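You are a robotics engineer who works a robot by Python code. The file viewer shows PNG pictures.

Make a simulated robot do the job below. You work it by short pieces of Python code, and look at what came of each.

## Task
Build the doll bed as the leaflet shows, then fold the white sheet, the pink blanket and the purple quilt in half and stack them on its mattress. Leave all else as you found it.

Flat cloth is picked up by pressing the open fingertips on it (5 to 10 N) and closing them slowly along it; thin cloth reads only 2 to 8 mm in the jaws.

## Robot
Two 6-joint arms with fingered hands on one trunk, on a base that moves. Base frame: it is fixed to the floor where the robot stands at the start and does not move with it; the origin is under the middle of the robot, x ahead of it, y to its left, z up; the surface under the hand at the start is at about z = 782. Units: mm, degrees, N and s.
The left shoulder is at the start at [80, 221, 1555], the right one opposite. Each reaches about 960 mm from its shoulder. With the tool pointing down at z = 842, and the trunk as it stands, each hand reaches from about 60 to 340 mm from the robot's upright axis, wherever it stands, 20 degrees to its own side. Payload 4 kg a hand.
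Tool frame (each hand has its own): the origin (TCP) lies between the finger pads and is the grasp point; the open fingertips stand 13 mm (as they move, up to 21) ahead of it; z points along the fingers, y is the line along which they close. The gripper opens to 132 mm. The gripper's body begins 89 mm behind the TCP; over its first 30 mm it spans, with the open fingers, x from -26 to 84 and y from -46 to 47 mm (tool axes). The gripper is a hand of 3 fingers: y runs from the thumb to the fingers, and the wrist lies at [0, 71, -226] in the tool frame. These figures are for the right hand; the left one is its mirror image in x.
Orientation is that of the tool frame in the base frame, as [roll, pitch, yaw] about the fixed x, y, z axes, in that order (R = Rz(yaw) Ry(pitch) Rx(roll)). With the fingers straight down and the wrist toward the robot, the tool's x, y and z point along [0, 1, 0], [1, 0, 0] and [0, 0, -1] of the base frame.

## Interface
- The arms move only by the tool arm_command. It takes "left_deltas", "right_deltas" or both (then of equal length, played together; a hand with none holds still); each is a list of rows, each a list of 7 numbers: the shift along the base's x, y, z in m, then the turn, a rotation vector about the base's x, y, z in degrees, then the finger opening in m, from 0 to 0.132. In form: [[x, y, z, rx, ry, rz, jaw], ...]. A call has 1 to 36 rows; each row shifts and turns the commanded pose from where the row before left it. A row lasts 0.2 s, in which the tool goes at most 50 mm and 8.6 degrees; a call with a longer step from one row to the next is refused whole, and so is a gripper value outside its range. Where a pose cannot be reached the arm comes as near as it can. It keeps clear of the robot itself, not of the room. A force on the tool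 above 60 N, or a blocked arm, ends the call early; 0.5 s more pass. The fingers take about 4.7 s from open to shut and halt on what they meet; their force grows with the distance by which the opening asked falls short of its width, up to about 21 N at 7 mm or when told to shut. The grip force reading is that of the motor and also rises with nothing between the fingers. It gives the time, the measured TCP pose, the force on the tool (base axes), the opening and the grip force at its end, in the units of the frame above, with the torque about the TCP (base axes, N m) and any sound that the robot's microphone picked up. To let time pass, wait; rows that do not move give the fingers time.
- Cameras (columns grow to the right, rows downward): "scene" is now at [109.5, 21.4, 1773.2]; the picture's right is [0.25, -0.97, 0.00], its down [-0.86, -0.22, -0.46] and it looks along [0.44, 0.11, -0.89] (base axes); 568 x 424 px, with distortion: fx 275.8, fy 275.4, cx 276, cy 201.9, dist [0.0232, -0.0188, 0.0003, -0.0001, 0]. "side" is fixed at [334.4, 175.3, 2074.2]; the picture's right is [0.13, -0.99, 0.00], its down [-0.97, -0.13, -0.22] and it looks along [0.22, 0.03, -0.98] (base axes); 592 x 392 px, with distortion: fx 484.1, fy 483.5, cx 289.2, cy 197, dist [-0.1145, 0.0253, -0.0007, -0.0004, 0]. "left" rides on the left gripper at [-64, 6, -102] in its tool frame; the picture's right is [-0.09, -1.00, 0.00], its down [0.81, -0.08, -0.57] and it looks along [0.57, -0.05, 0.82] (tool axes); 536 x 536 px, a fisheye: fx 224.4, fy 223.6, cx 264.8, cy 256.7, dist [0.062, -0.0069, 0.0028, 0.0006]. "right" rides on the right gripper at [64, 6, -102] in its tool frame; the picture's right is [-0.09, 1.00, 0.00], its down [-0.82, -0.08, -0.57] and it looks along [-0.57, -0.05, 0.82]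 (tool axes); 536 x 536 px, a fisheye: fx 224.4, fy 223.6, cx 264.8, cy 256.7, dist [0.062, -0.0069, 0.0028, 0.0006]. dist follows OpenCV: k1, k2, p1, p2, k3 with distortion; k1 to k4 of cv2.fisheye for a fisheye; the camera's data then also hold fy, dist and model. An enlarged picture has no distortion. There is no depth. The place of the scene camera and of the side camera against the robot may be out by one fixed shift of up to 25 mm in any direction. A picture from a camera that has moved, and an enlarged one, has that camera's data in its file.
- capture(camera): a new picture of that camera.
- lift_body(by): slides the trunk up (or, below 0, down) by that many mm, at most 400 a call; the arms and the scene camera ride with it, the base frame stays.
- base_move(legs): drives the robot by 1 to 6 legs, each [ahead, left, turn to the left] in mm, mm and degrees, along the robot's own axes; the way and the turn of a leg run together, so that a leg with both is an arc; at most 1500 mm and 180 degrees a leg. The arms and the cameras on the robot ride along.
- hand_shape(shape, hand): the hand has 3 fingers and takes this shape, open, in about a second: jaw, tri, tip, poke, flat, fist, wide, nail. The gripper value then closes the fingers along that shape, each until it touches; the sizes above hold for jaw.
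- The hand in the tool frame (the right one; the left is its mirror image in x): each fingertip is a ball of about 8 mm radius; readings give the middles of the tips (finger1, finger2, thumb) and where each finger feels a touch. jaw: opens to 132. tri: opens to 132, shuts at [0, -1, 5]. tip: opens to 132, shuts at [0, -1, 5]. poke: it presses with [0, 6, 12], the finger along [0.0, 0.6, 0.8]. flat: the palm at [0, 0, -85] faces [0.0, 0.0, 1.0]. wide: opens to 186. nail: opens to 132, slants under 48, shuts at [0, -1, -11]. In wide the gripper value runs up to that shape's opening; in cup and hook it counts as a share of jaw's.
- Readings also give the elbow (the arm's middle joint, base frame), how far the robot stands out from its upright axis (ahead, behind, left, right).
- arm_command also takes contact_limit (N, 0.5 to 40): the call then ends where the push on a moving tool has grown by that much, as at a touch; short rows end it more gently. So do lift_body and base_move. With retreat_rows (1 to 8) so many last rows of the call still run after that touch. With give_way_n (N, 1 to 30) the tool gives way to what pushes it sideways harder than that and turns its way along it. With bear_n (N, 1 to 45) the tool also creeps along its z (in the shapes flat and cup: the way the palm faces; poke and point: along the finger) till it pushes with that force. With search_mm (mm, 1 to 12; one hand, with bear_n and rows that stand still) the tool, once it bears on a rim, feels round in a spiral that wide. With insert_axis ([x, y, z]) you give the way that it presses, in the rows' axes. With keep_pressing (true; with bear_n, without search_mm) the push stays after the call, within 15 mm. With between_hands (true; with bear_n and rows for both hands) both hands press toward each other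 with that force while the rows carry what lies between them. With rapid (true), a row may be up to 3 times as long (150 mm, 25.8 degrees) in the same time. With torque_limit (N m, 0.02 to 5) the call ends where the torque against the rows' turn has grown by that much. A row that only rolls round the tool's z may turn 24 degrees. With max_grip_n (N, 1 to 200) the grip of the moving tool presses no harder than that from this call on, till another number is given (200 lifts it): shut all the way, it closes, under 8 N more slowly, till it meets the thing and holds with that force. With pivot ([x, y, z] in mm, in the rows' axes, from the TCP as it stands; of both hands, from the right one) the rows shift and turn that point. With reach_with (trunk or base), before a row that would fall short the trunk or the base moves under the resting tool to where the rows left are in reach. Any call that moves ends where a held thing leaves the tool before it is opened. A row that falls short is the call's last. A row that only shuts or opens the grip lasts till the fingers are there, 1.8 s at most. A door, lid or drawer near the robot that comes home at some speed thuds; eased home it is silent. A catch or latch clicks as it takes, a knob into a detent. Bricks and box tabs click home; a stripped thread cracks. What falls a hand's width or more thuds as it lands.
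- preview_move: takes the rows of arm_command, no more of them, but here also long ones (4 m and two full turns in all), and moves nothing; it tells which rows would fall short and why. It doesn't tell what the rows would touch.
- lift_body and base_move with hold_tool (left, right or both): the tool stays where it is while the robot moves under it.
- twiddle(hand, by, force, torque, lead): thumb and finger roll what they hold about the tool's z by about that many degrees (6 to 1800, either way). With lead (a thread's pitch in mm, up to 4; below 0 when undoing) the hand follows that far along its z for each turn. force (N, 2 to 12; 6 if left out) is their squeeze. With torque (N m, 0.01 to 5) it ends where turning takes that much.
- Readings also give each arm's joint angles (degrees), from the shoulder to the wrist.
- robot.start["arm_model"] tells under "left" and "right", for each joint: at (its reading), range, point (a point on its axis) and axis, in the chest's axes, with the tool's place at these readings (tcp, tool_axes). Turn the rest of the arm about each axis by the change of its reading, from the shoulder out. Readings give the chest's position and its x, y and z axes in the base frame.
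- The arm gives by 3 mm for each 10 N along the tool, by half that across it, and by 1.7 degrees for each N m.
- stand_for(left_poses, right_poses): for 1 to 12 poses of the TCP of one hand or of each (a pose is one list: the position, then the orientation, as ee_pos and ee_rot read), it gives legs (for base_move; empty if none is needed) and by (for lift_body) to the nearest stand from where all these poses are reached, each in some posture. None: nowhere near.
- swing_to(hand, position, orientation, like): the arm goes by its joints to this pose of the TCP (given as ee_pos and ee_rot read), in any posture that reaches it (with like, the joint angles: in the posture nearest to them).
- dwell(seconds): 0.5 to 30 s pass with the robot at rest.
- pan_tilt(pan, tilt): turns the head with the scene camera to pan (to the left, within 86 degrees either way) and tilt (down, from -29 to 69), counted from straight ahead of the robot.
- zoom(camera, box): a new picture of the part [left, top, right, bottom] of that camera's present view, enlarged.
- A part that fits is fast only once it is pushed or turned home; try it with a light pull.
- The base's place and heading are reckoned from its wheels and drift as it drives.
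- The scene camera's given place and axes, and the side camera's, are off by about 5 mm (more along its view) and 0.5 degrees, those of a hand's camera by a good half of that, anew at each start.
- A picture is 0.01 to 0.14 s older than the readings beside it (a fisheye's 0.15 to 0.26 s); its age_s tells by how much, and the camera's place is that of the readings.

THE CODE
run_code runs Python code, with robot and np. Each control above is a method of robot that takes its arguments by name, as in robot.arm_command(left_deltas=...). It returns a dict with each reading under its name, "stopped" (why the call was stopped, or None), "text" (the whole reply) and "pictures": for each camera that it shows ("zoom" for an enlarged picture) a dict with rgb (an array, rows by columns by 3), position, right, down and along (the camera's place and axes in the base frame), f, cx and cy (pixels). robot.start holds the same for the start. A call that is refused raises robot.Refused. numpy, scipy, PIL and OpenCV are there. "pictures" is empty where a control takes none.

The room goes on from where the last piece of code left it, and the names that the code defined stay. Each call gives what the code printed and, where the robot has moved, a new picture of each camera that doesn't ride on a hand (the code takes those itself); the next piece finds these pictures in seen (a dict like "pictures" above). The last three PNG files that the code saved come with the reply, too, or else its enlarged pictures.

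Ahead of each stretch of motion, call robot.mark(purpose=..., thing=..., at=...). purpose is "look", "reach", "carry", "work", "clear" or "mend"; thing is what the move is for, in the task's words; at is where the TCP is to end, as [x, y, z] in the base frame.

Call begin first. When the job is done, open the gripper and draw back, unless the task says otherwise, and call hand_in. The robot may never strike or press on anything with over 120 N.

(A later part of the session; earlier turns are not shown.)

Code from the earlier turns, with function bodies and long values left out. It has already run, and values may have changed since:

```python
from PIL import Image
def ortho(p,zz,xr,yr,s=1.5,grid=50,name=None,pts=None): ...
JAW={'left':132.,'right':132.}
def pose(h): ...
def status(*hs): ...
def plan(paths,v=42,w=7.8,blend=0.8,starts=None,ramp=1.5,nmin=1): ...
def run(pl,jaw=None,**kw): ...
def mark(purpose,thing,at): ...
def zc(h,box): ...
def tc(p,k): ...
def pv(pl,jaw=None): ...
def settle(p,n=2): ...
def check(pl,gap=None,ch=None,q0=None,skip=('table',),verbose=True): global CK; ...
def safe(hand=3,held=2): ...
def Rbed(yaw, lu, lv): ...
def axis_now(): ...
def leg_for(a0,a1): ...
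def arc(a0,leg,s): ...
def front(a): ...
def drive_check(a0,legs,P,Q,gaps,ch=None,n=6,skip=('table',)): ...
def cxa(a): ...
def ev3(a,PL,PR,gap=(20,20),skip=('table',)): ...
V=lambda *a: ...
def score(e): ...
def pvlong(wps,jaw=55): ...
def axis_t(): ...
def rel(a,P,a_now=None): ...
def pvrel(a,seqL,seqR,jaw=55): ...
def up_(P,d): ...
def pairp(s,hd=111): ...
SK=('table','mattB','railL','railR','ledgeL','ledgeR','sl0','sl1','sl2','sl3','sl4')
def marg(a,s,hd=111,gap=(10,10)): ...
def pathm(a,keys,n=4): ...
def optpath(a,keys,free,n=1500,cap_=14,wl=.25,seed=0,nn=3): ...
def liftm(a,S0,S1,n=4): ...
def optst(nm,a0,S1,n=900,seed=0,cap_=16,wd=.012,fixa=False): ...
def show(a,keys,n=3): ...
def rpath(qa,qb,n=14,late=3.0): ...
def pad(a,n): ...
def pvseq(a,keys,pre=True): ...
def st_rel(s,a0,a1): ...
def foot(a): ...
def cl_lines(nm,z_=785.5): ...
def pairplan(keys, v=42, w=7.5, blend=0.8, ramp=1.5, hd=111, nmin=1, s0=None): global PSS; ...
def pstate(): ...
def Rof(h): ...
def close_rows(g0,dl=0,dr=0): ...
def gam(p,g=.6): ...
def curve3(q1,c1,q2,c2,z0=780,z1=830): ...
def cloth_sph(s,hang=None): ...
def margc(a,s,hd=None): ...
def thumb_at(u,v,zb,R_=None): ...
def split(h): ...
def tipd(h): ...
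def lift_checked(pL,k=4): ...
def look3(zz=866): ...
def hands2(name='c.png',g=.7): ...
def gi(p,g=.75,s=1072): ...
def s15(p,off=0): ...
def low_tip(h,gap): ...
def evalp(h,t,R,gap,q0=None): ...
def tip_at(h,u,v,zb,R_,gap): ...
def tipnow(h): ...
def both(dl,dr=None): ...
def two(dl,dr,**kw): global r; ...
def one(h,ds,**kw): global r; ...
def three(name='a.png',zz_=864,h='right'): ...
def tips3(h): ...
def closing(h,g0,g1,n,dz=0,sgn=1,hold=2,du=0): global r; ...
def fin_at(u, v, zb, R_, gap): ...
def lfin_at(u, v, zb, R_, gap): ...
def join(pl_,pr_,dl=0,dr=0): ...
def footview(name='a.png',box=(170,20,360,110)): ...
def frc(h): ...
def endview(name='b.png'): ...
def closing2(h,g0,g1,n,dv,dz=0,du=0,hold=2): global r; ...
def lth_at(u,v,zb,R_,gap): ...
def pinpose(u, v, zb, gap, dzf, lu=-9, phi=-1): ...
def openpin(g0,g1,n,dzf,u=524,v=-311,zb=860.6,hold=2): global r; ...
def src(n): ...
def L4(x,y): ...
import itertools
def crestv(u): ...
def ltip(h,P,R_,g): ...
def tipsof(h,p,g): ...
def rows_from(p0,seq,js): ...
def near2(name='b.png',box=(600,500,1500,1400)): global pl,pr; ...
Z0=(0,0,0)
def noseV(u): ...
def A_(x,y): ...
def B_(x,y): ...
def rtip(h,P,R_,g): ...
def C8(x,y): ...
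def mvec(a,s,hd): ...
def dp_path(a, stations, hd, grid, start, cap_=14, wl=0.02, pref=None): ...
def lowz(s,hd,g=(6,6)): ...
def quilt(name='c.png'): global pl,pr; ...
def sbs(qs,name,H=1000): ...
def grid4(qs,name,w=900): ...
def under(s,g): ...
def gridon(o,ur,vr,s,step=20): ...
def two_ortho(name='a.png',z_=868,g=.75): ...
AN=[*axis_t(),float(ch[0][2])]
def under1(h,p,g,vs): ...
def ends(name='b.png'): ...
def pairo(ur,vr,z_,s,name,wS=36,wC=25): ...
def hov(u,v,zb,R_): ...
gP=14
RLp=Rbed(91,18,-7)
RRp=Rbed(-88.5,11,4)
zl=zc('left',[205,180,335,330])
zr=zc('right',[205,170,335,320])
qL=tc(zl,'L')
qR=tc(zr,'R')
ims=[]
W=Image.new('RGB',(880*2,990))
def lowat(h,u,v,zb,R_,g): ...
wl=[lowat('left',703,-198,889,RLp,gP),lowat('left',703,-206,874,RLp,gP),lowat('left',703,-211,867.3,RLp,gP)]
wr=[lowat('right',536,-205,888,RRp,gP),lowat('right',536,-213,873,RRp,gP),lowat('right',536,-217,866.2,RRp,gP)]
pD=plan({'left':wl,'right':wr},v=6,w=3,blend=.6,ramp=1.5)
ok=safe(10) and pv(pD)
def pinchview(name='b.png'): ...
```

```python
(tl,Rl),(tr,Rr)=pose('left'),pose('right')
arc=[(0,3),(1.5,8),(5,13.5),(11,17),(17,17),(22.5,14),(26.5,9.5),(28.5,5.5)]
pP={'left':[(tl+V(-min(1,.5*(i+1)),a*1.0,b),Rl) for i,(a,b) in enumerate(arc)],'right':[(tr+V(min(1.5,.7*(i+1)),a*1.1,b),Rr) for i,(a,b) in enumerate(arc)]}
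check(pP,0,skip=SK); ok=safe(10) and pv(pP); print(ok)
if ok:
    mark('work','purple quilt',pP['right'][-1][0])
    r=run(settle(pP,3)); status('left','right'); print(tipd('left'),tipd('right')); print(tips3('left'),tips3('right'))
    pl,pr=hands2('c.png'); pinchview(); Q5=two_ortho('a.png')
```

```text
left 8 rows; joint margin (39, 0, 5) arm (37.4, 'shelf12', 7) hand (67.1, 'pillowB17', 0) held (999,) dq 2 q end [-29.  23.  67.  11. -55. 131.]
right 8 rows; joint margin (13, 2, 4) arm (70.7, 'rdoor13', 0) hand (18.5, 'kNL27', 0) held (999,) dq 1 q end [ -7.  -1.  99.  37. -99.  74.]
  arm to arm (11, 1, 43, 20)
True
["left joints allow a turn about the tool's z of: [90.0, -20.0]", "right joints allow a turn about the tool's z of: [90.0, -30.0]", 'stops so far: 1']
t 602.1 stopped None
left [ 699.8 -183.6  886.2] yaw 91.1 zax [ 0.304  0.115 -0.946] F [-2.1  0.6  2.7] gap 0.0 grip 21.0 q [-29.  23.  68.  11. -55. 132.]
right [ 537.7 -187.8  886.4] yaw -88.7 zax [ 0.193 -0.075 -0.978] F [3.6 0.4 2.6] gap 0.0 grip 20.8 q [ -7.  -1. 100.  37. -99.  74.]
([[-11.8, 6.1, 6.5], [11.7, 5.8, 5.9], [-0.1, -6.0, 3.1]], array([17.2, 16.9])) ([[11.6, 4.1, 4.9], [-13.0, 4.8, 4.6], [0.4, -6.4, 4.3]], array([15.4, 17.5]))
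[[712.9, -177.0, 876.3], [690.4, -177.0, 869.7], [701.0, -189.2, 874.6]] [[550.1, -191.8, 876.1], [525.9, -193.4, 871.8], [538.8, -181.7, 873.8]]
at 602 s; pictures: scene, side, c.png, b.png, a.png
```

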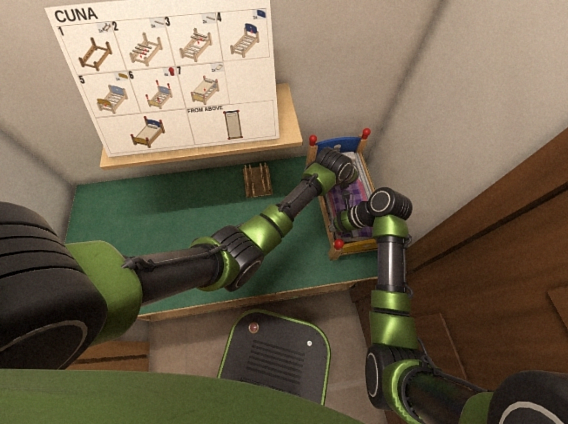

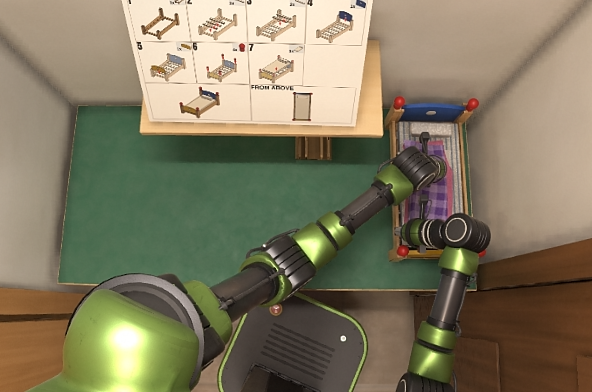

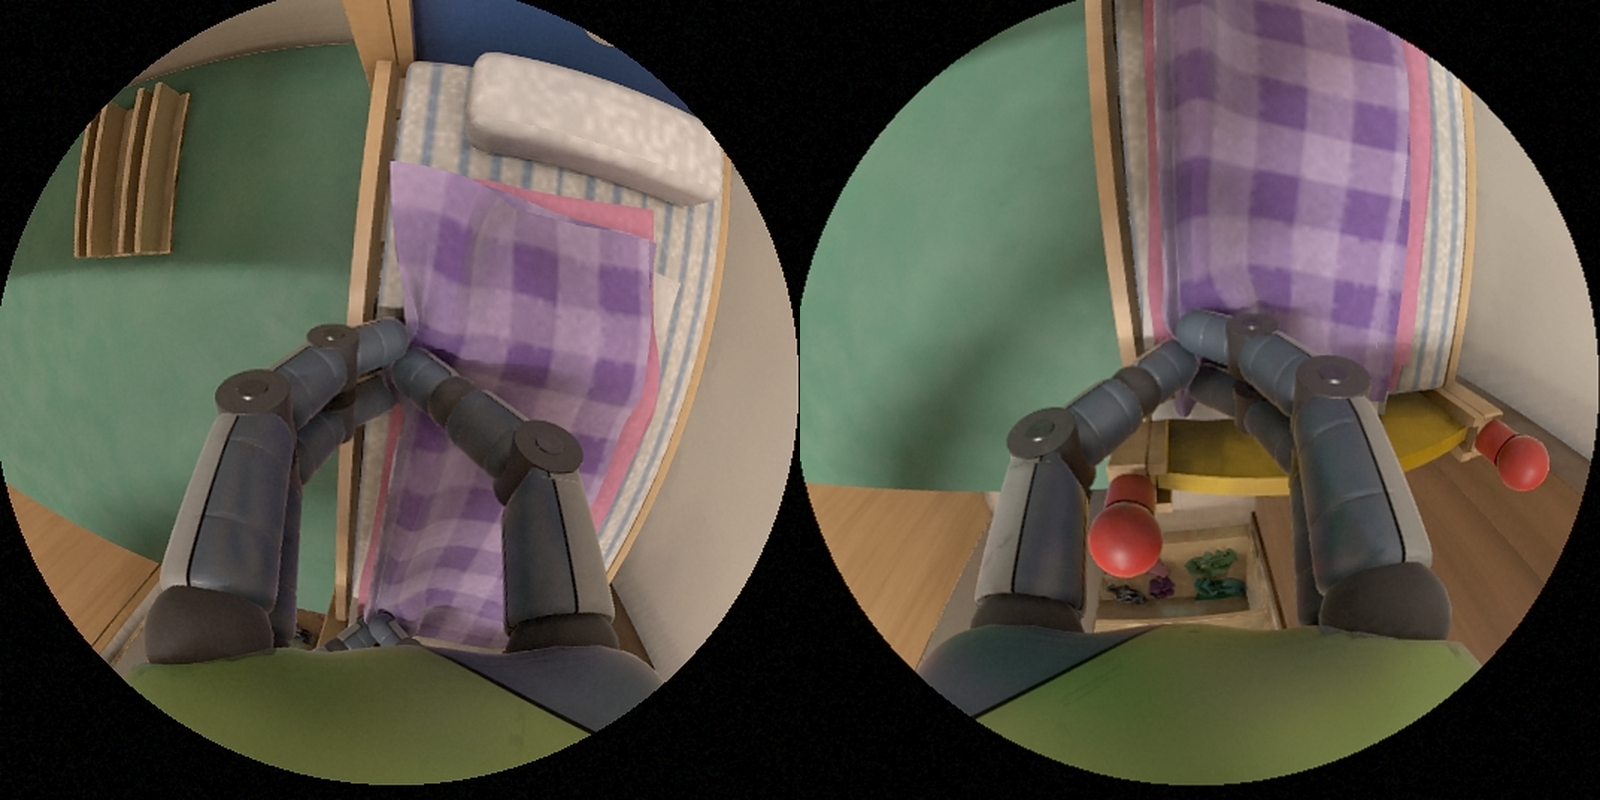

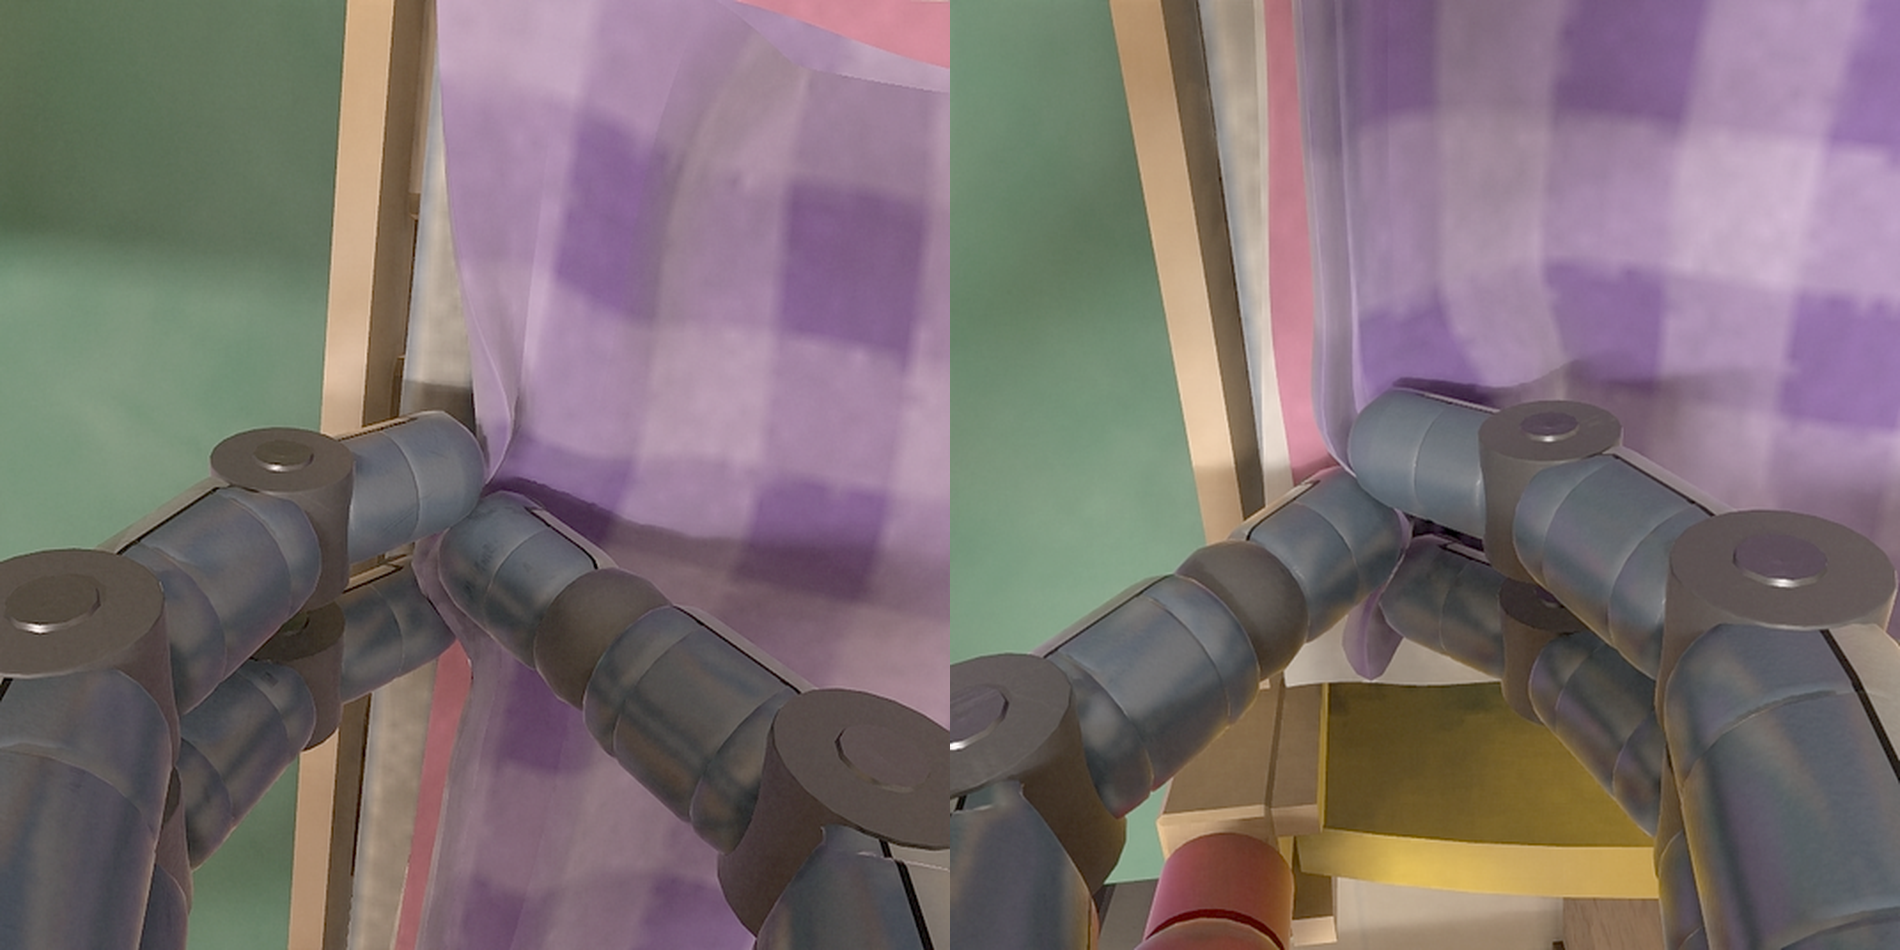

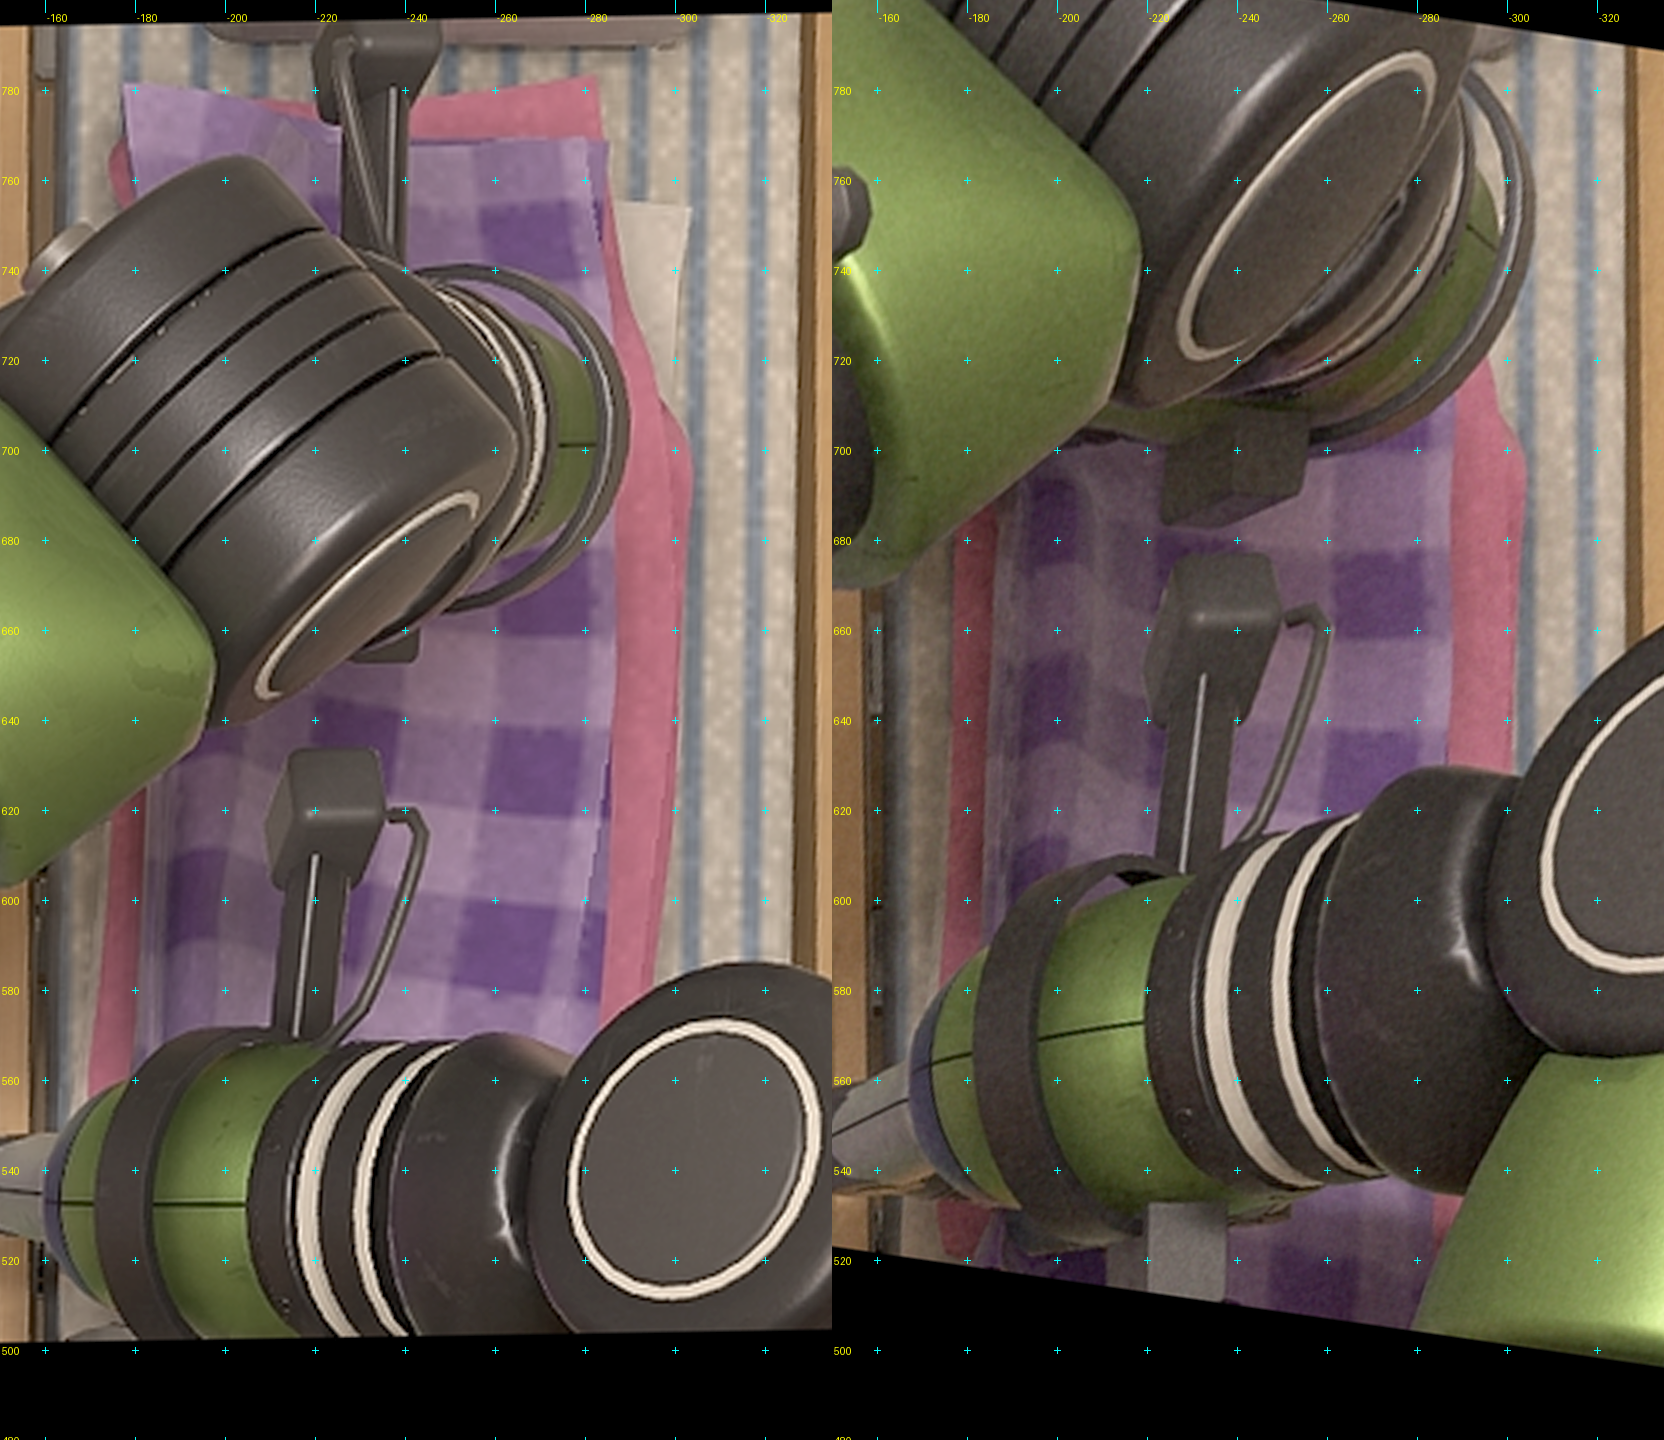

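```python
(tl,Rl),(tr,Rr)=pose('left'),pose('right')
arc=[(0,0),(0,0),(2,0),(6,0),(11,.5),(16,1.5),(21,3.5),(24,8),(26,16),(26,25),(26,31)]
pP={'left':[(tl+V(-.25*b,a,b),Rl) for a,b in arc],'right':[(tr+V(-.12*b,a,b),Rr) for a,b in arc]}
check(pP,16,skip=SK); ok=safe(10) and pv(pP,{'left':16,'right':16}); print(ok)
if ok:
    mark('clear','purple quilt',pP['right'][-1][0])
    r=run({h:pP[h][:3] for h in pP},jaw={'left':16,'right':16}); status('left','right'); print(tipd('left'),tipd('right'))
    if min(tipd('left')[1].min(),tipd('right')[1].min())>22:
        r=run(settle({h:pP[h][3:] for h in pP},3)); status('left','right'); print(tips3('left'),tips3('right'))
    pl,pr=hands2('c.png'); Q5=two_ortho('a.png')
```

```text
left 11 rows; joint margin (41, 0, 5) arm (21.8, 'shelf12', 8) hand (50.0, 'shelf8', 9) held (999,) dq 2 q end [-28.  18.  79.  11. -62. 131.]
right 11 rows; joint margin (15, 9, 4) arm (102.9, 'rdoor13', 0) hand (18.8, 'kNL27', 0) held (999,) dq 2 q end [ -11.   -2.  106.   37. -100.   81.]
  arm to arm (7, 10, 43, 20)
False
at 602 s; pictures: none, as the robot has not moved
```

```python
pP={'left':[(tl+V(-.1*b+min(i,2)*.5,a,b),Rl) for i,(a,b) in enumerate(arc)],'right':[(tr+V(-.15*b-min(i,2)*.5,a,b),Rr) for i,(a,b) in enumerate(arc)]}
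pP={'left':[(tl+V(-.1*b+(.5*min(i-2,2) if i>2 else 0),a,b),Rl) for i,(a,b) in enumerate(arc)],'right':[(tr+V(-.15*b-(.5*min(i-2,2) if i>2 else 0),a,b),Rr) for i,(a,b) in enumerate(arc)]}
check(pP,16,skip=SK); ok=safe(10) and pv(pP,{'left':16,'right':16}); print(ok)
if ok:
    mark('clear','purple quilt',pP['right'][-1][0])
    r=run({h:pP[h][:3] for h in pP},jaw={'left':16,'right':16}); status('left','right'); print(tipd('left'),tipd('right'))
    if min(tipd('left')[1].min(),tipd('right')[1].min())>22:
        r=run(settle({h:pP[h][3:] for h in pP},3)); status('left','right'); print(tips3('left'),tips3('right'))
    pl,pr=hands2('c.png'); Q5=two_ortho('a.png')
```

```text
left 11 rows; joint margin (41, 0, 5) arm (19.0, 'shelf12', 8) hand (46.2, 'shelf8', 10) held (999,) dq 2 q end [-27.  19.  78.  11. -62. 131.]
right 11 rows; joint margin (15, 9, 4) arm (102.9, 'rdoor13', 0) hand (18.8, 'kNL27', 0) held (999,) dq 2 q end [ -11.   -2.  106.   37. -100.   81.]
  arm to arm (11, 0, 43, 20)
True
["left joints allow a turn about the tool's z of: [100.0, -20.0]", "right joints allow a turn about the tool's z of: [90.0, -30.0]", 'stops so far: 1']
t 604.0 stopped None
left [ 701.  -182.6  886.4] yaw 91.0 zax [ 0.306  0.116 -0.945] F [0.8 0.2 1.9] gap 18.0 grip 0.1 q [-29.  22.  68.  11. -55. 132.]
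right [ 536.4 -186.7  885.7] yaw -88.6 zax [ 0.191 -0.073 -0.979] F [-0.3 -0.3  0.8] gap 15.5 grip 0.0 q [ -7.  -2. 100.  37. -99.  74.]
([[-12.1, 15.6, 5.6], [12.3, 17.1, 5.8], [0.4, -17.4, 3.6]], array([35.3, 36.6])) ([[11.5, 15.9, 5.8], [-11.9, 16.1, 4.6], [0.2, -17.4, 3.6]], array([35.2, 35.6]))
["left joints allow a turn about the tool's z of: [180.0, -30.0]", "right joints allow a turn about the tool's z of: [80.0, -20.0]", 'stops so far: 1']
t 606.3 stopped None
left [ 697.7 -156.9  917.2] yaw 91.1 zax [ 0.306  0.115 -0.945] F [0.9 0.2 1.6] gap 15.5 grip 0.0 q [-27.  18.  79.  11. -62. 131.]
right [ 532.3 -161.4  917.1] yaw -88.6 zax [ 0.191 -0.073 -0.979] F [ 0.2 -0.2  0.3] gap 15.5 grip 0.0 q [ -10.   -3.  107.   38. -101.   81.]
[[710.9, -140.3, 908.9], [687.0, -140.2, 902.4], [698.8, -173.7, 903.7]] [[545.1, -177.2, 906.8], [521.9, -178.2, 903.6], [532.8, -144.3, 904.2]]
at 606 s; pictures: scene, side, c.png, a.png
```

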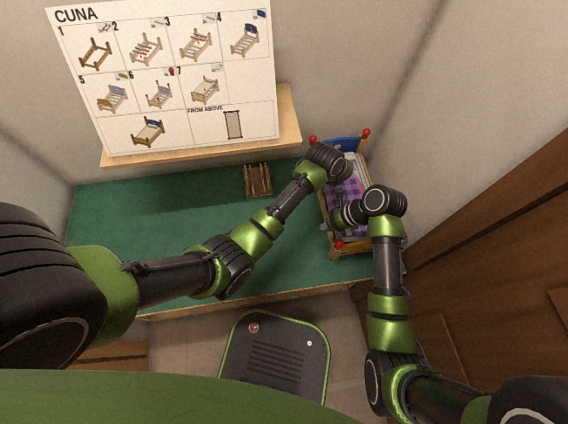

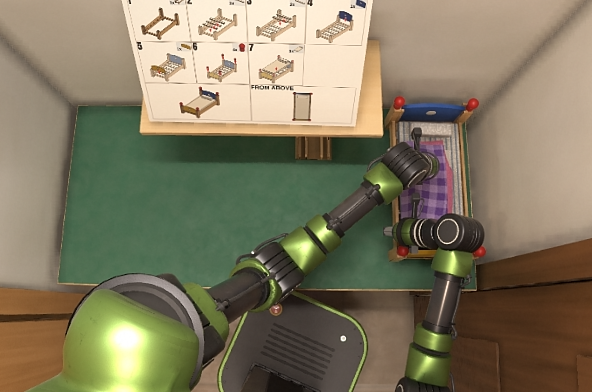

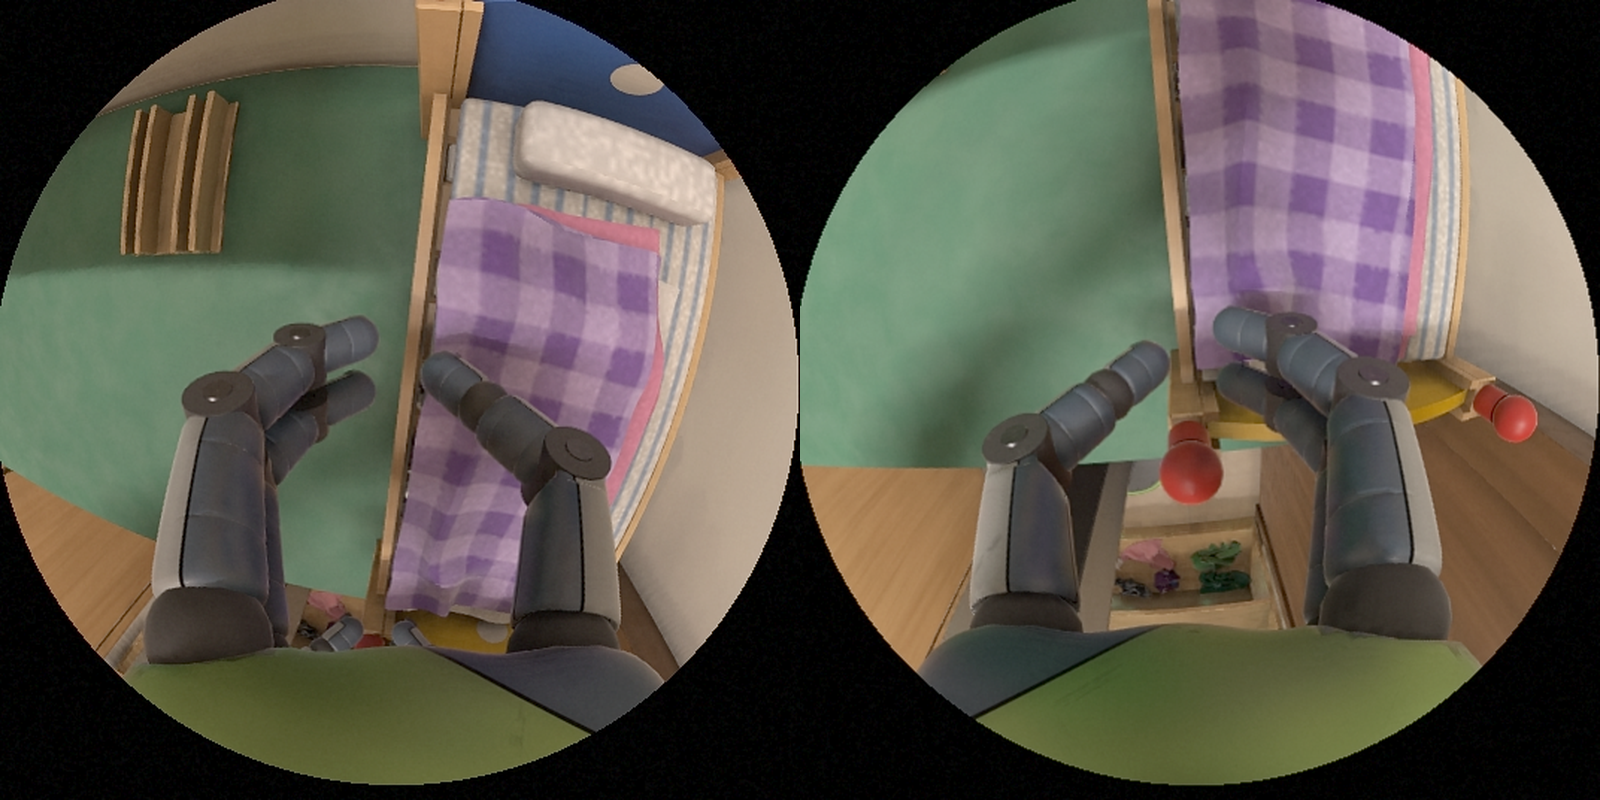

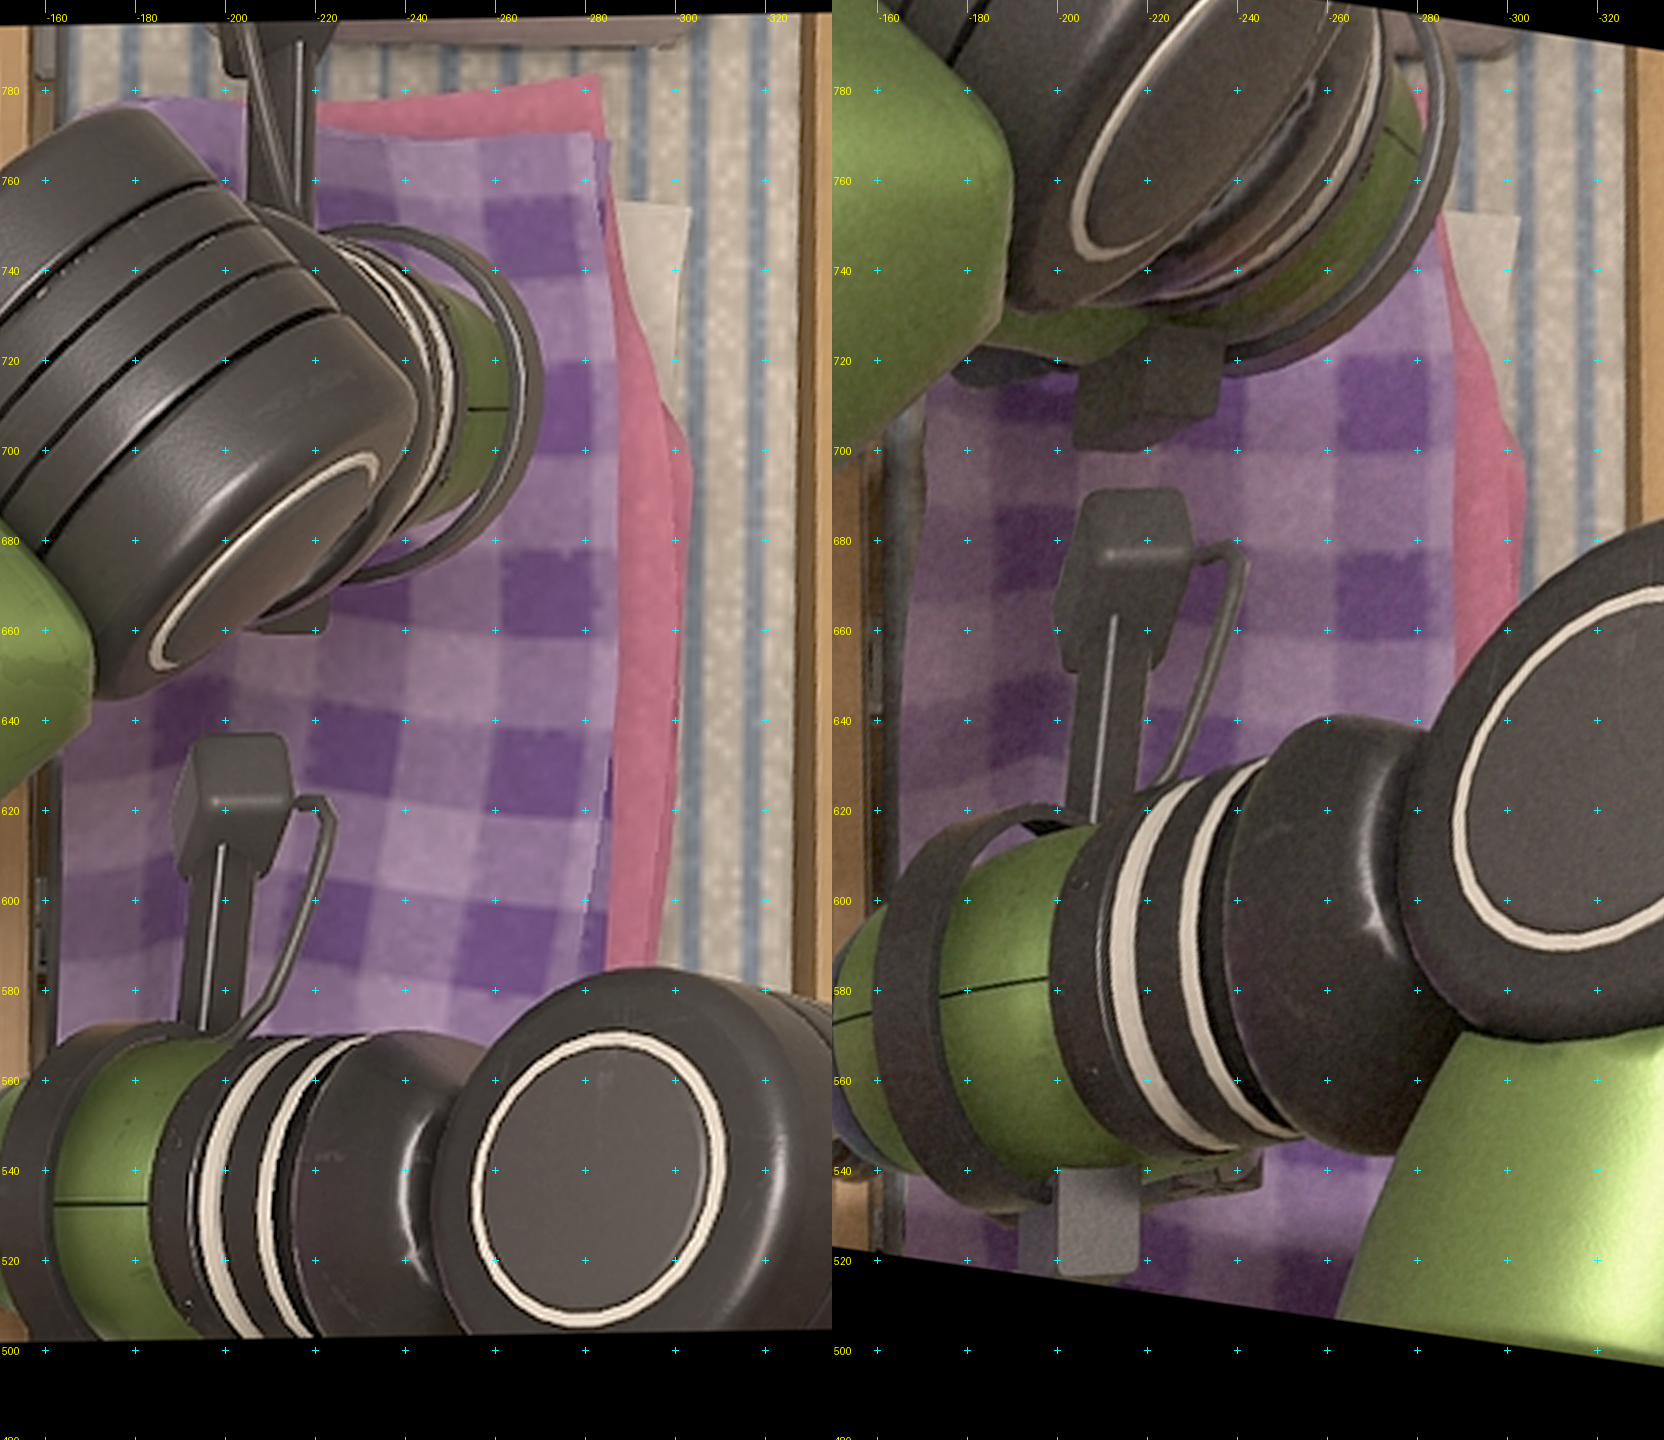

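```python
(tl,Rl),(tr,Rr)=pose('left'),pose('right'); best=None
for r1,l1,l2,dl in itertools.product(((524,-158,962),(516,-156,972)),((682,-158,935),(676,-156,945)),((630,-115,960),(615,-125,965)),(0,1)):
    pr_=plan({'right':[(V(*r1),Rbed(-89,13,4)),(V(455,-135,998),Rbed(-91,14,3)),(V(385,-90,1000),Rbed(-95,14,2))]},v=34,w=5,ramp=2)
    pl_=plan({'left':[(V(*l1),Rbed(91,20,-6)),(V(*l2),Rbed(89,20,-3)),(V(565,10,975),Rbed(85,16,0)),(V(545,110,980),Rbed(82,14,0))]},v=42,w=5,ramp=2.5)
    PA=join(pl_,pr_,dl,0); n=len(PA['left']); js=[16]*3+[float(x) for x in np.linspace(16,76,n-2)[1:].round()]
    check(PA,js,skip=SK,verbose=False); sc_=min(CK['left'][0]+10,CK['left'][1],CK['left'][2],CK['right'][0]+10,CK['right'][1],CK['right'][2],CK['aa']+7)-.1*dl
    if best is None or sc_>best[0]: best=(sc_,PA,js,dict(CK),(r1,l1,l2,dl,n))
print(best[0],best[3],best[4]); PA,js=best[1],best[2]
check(PA,js,skip=SK); print(safe(10),pv(PA,{'left':js,'right':js}))
for a,b in zip(PA['left'],PA['right']):
    e=ev3(AN,a,b,(40,40),SK); print(a[0].round(0),b[0].round(0),e[0][:6],e[1][:6],e[2])
```

```text
7.9 {'left': (2, 20.1, 45.9, 999), 'right': (-2, 128.0, 14.4, 999), 'aa': 12} ((524, -158, 962), (682, -158, 935), (630, -115, 960), 1, 12)
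left 12 rows; joint margin (2, 10, 1) arm (20.1, 'shelf12', 0) hand (45.9, 'shelf8', 0) held (999,) dq 9 q end [ -1. -24. 134.  33. -87. 106.]
right 12 rows; joint margin (-2, 8, 1) arm (128.0, 'rdoor13', 0) hand (14.4, 'kNL17', 1) held (999,) dq 6 q end [-19. -27. 140.  39. -96.  96.]
  arm to arm (12, 2, 23, 20)
False True
[ 698. -157.  917.] [ 531. -161.  924.] (42, 5, 20, 'shelf12', 46, 'shelf8') (14, 4, 128, 'rdoor13', 25, 'kNL17') 17
[ 692. -157.  923.] [ 526. -159.  946.] (41, 5, 27, 'shelf12', 50, 'shelf8') (12, 4, 129, 'rdoor13', 21, 'kNL17') 16
[ 676. -150.  936.] [ 510. -154.  967.] (40, 5, 42, 'shelf12', 59, 'shelf8') (10, 4, 133, 'rdoor13', 26, 'kNL17') 12
[ 649. -130.  951.] [ 486. -145.  982.] (35, 1, 69, 'shelf12', 62, 'shelf6') (9, 4, 139, 'rdoor13', 38, 'kNL17') 14
[ 624. -101.  961.] [ 461. -136.  993.] (29, 1, 92, 'shelf12', 46, 'shelf6') (9, 4, 148, 'rdoor13', 51, 'kNL17') 25
[605. -67. 966.] [ 436. -122.  998.] (24, 1, 108, 'shelf12', 49, 'shelf6') (9, 1, 160, 'rdoor13', 62, 'kNL11') 46
[587. -32. 970.] [ 410. -106.  999.] (19, 1, 121, 'shelf12', 61, 'shelf6') (4, 1, 175, 'rdoor13', 74, 'kNL11') 68
[570.   4. 974.] [ 391.  -94. 1000.] (13, 1, 134, 'shelf12', 73, 'shelf6') (0, 1, 184, 'rdoor5', 88, 'kNL11') 89
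[559.  42. 977.] [ 385.  -90. 1000.] (9, 1, 142, 'shelf12', 82, 'shelf6') (-1, 1, 183, 'rdoor5', 94, 'kNL11') 110
[551.  79. 978.] [ 385.  -90. 1000.] (5, 1, 147, 'shelf12', 87, 'shelf6') (-1, 1, 183, 'rdoor5', 94, 'kNL11') 136
[547. 102. 980.] [ 385.  -90. 1000.] (3, 1, 150, 'shelf12', 91, 'shelf6') (-1, 1, 183, 'rdoor5', 94, 'kNL11') 150
[545. 110. 980.] [ 385.  -90. 1000.] (2, 1, 151, 'shelf12', 92, 'shelf6') (-1, 1, 183, 'rdoor5', 94, 'kNL11') 154
at 606 s; pictures: scene, side
```

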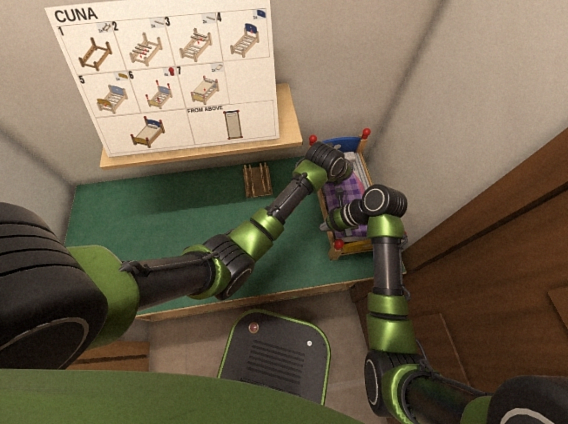

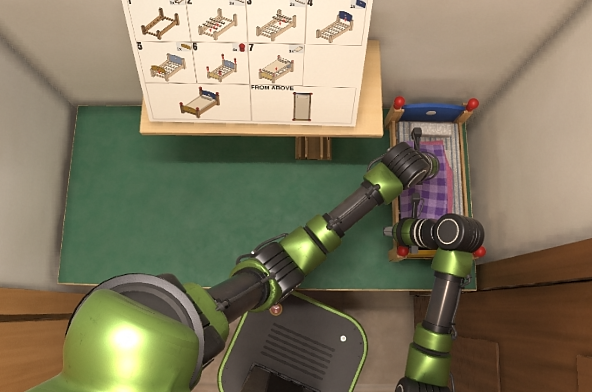

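```python
best=None
for r1,l1,l2,dl in itertools.product(((528,-158,965),(522,-156,972)),((686,-158,935),(680,-156,942)),((640,-110,950),(630,-120,955)),(0,1)):
    pr_=plan({'right':[(V(*r1),Rbed(-89,13,4)),(V(468,-120,985),Rbed(-90,14,3)),(V(440,-40,965),Rbed(-91,10,2)),(V(432,30,945),Rbed(-92,7,2))]},v=38,w=5,ramp=2)
    pl_=plan({'left':[(V(*l1),Rbed(91,20,-6)),(V(*l2),Rbed(90,20,-3)),(V(612,10,945),Rbed(89,15,0)),(V(608,130,935),Rbed(88,10,0))]},v=42,w=5,ramp=2.5)
    PA=join(pl_,pr_,dl,0); n=len(PA['left']); js=[16]*3+[float(x) for x in np.linspace(16,76,n-2)[1:].round()]
    check(PA,js,skip=SK,verbose=False); sc_=min(CK['left'][0]+10,CK['left'][1],CK['left'][2],CK['right'][0]+10,CK['right'][1],CK['right'][2],CK['aa']+5)-.1*dl
    if best is None or sc_>best[0]: best=(sc_,PA,js,dict(CK),(r1,l1,l2,dl,n))
print(best[0],best[3],best[4]); PA,js=best[1],best[2]
check(PA,js,skip=SK); print(safe(10),pv(PA,{'left':js,'right':js}))
for a,b in zip(PA['left'],PA['right']):
    e=ev3(AN,a,b,(40,40),SK); print(a[0].round(0),b[0].round(0),e[0][:6],e[1][:6],e[2])
```

```text
16.799999999999997 {'left': (10, 20.1, 43.4, 999), 'right': (10, 128.1, 16.9, 999), 'aa': 14} ((528, -158, 965), (686, -158, 935), (640, -110, 950), 1, 12)
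left 12 rows; joint margin (10, 10, 1) arm (20.1, 'shelf12', 0) hand (43.4, 'shelf6', 4) held (999,) dq 9 q end [  8. -15. 121.  37. -87. 102.]
right 12 rows; joint margin (10, 2, 4) arm (128.1, 'rdoor13', 0) hand (16.9, 'kNL17', 1) held (999,) dq 7 q end [-44. -13. 121.  32. -86. 115.]
  arm to arm (14, 2, 23, 20)
True True
[ 698. -157.  917.] [ 532. -161.  926.] (42, 5, 20, 'shelf12', 46, 'shelf8') (14, 4, 128, 'rdoor13', 25, 'kNL17') 17
[ 693. -157.  924.] [ 527. -157.  950.] (41, 5, 26, 'shelf12', 50, 'shelf8') (12, 4, 130, 'rdoor13', 23, 'kNL17') 15
[ 679. -148.  934.] [ 509. -146.  970.] (40, 1, 39, 'shelf12', 56, 'shelf8') (11, 4, 140, 'rdoor13', 27, 'kNL17') 14
[ 655. -124.  945.] [ 482. -127.  979.] (35, 1, 63, 'shelf12', 60, 'shelf6') (11, 4, 157, 'rdoor13', 35, 'kNL17') 19
[637. -91. 949.] [ 463. -102.  980.] (29, 1, 78, 'shelf12', 43, 'shelf6') (13, 1, 178, 'rdoor5', 39, 'kNL17') 26
[627. -54. 948.] [450. -70. 972.] (24, 1, 82, 'shelf12', 45, 'shelf6') (11, 1, 173, 'rdoor5', 50, 'kNL11') 32
[618. -16. 946.] [441. -37. 964.] (20, 1, 85, 'shelf12', 50, 'shelf6') (11, 1, 166, 'rdoor5', 74, 'kNL11') 32
[612.  23. 944.] [436.  -4. 955.] (16, 1, 85, 'shelf12', 54, 'shelf6') (12, 1, 161, 'rdoor5', 99, 'kNL13') 32
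[610.  62. 941.] [433.  22. 947.] (13, 1, 82, 'shelf12', 57, 'shelf6') (13, 1, 160, 'rdoor5', 119, 'kNL14') 41
[609.  99. 938.] [432.  30. 945.] (12, 1, 78, 'shelf12', 60, 'shelf6') (13, 1, 160, 'rdoor5', 126, 'kNL14') 63
[608. 122. 936.] [432.  30. 945.] (11, 1, 76, 'shelf12', 62, 'shelf6') (13, 1, 160, 'rdoor5', 126, 'kNL14') 81
[608. 130. 935.] [432.  30. 945.] (11, 1, 75, 'shelf12', 62, 'shelf6') (13, 1, 160, 'rdoor5', 126, 'kNL14') 86
at 606 s; pictures: scene, side
```

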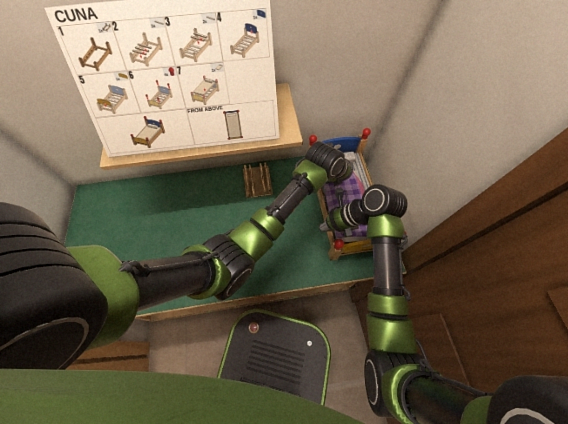

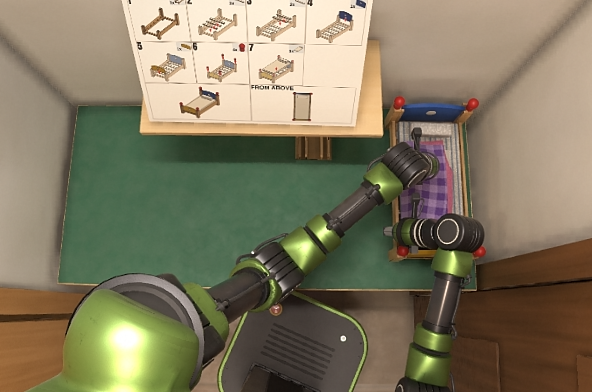

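```python
z1=zc('left',[265,105,485,245]); z2=zc('right',[255,150,455,290]); z3=zc('left',[235,300,385,430]); z4=zc('right',[225,0,445,200])
grid4([z1,z2,z3,z4],'c.png')
```

```text
[((536, 536, 3), (900, 900)), ((536, 536, 3), (900, 900)), ((536, 536, 3), (900, 900)), ((536, 536, 3), (900, 900))]
at 606 s; pictures: c.png
```

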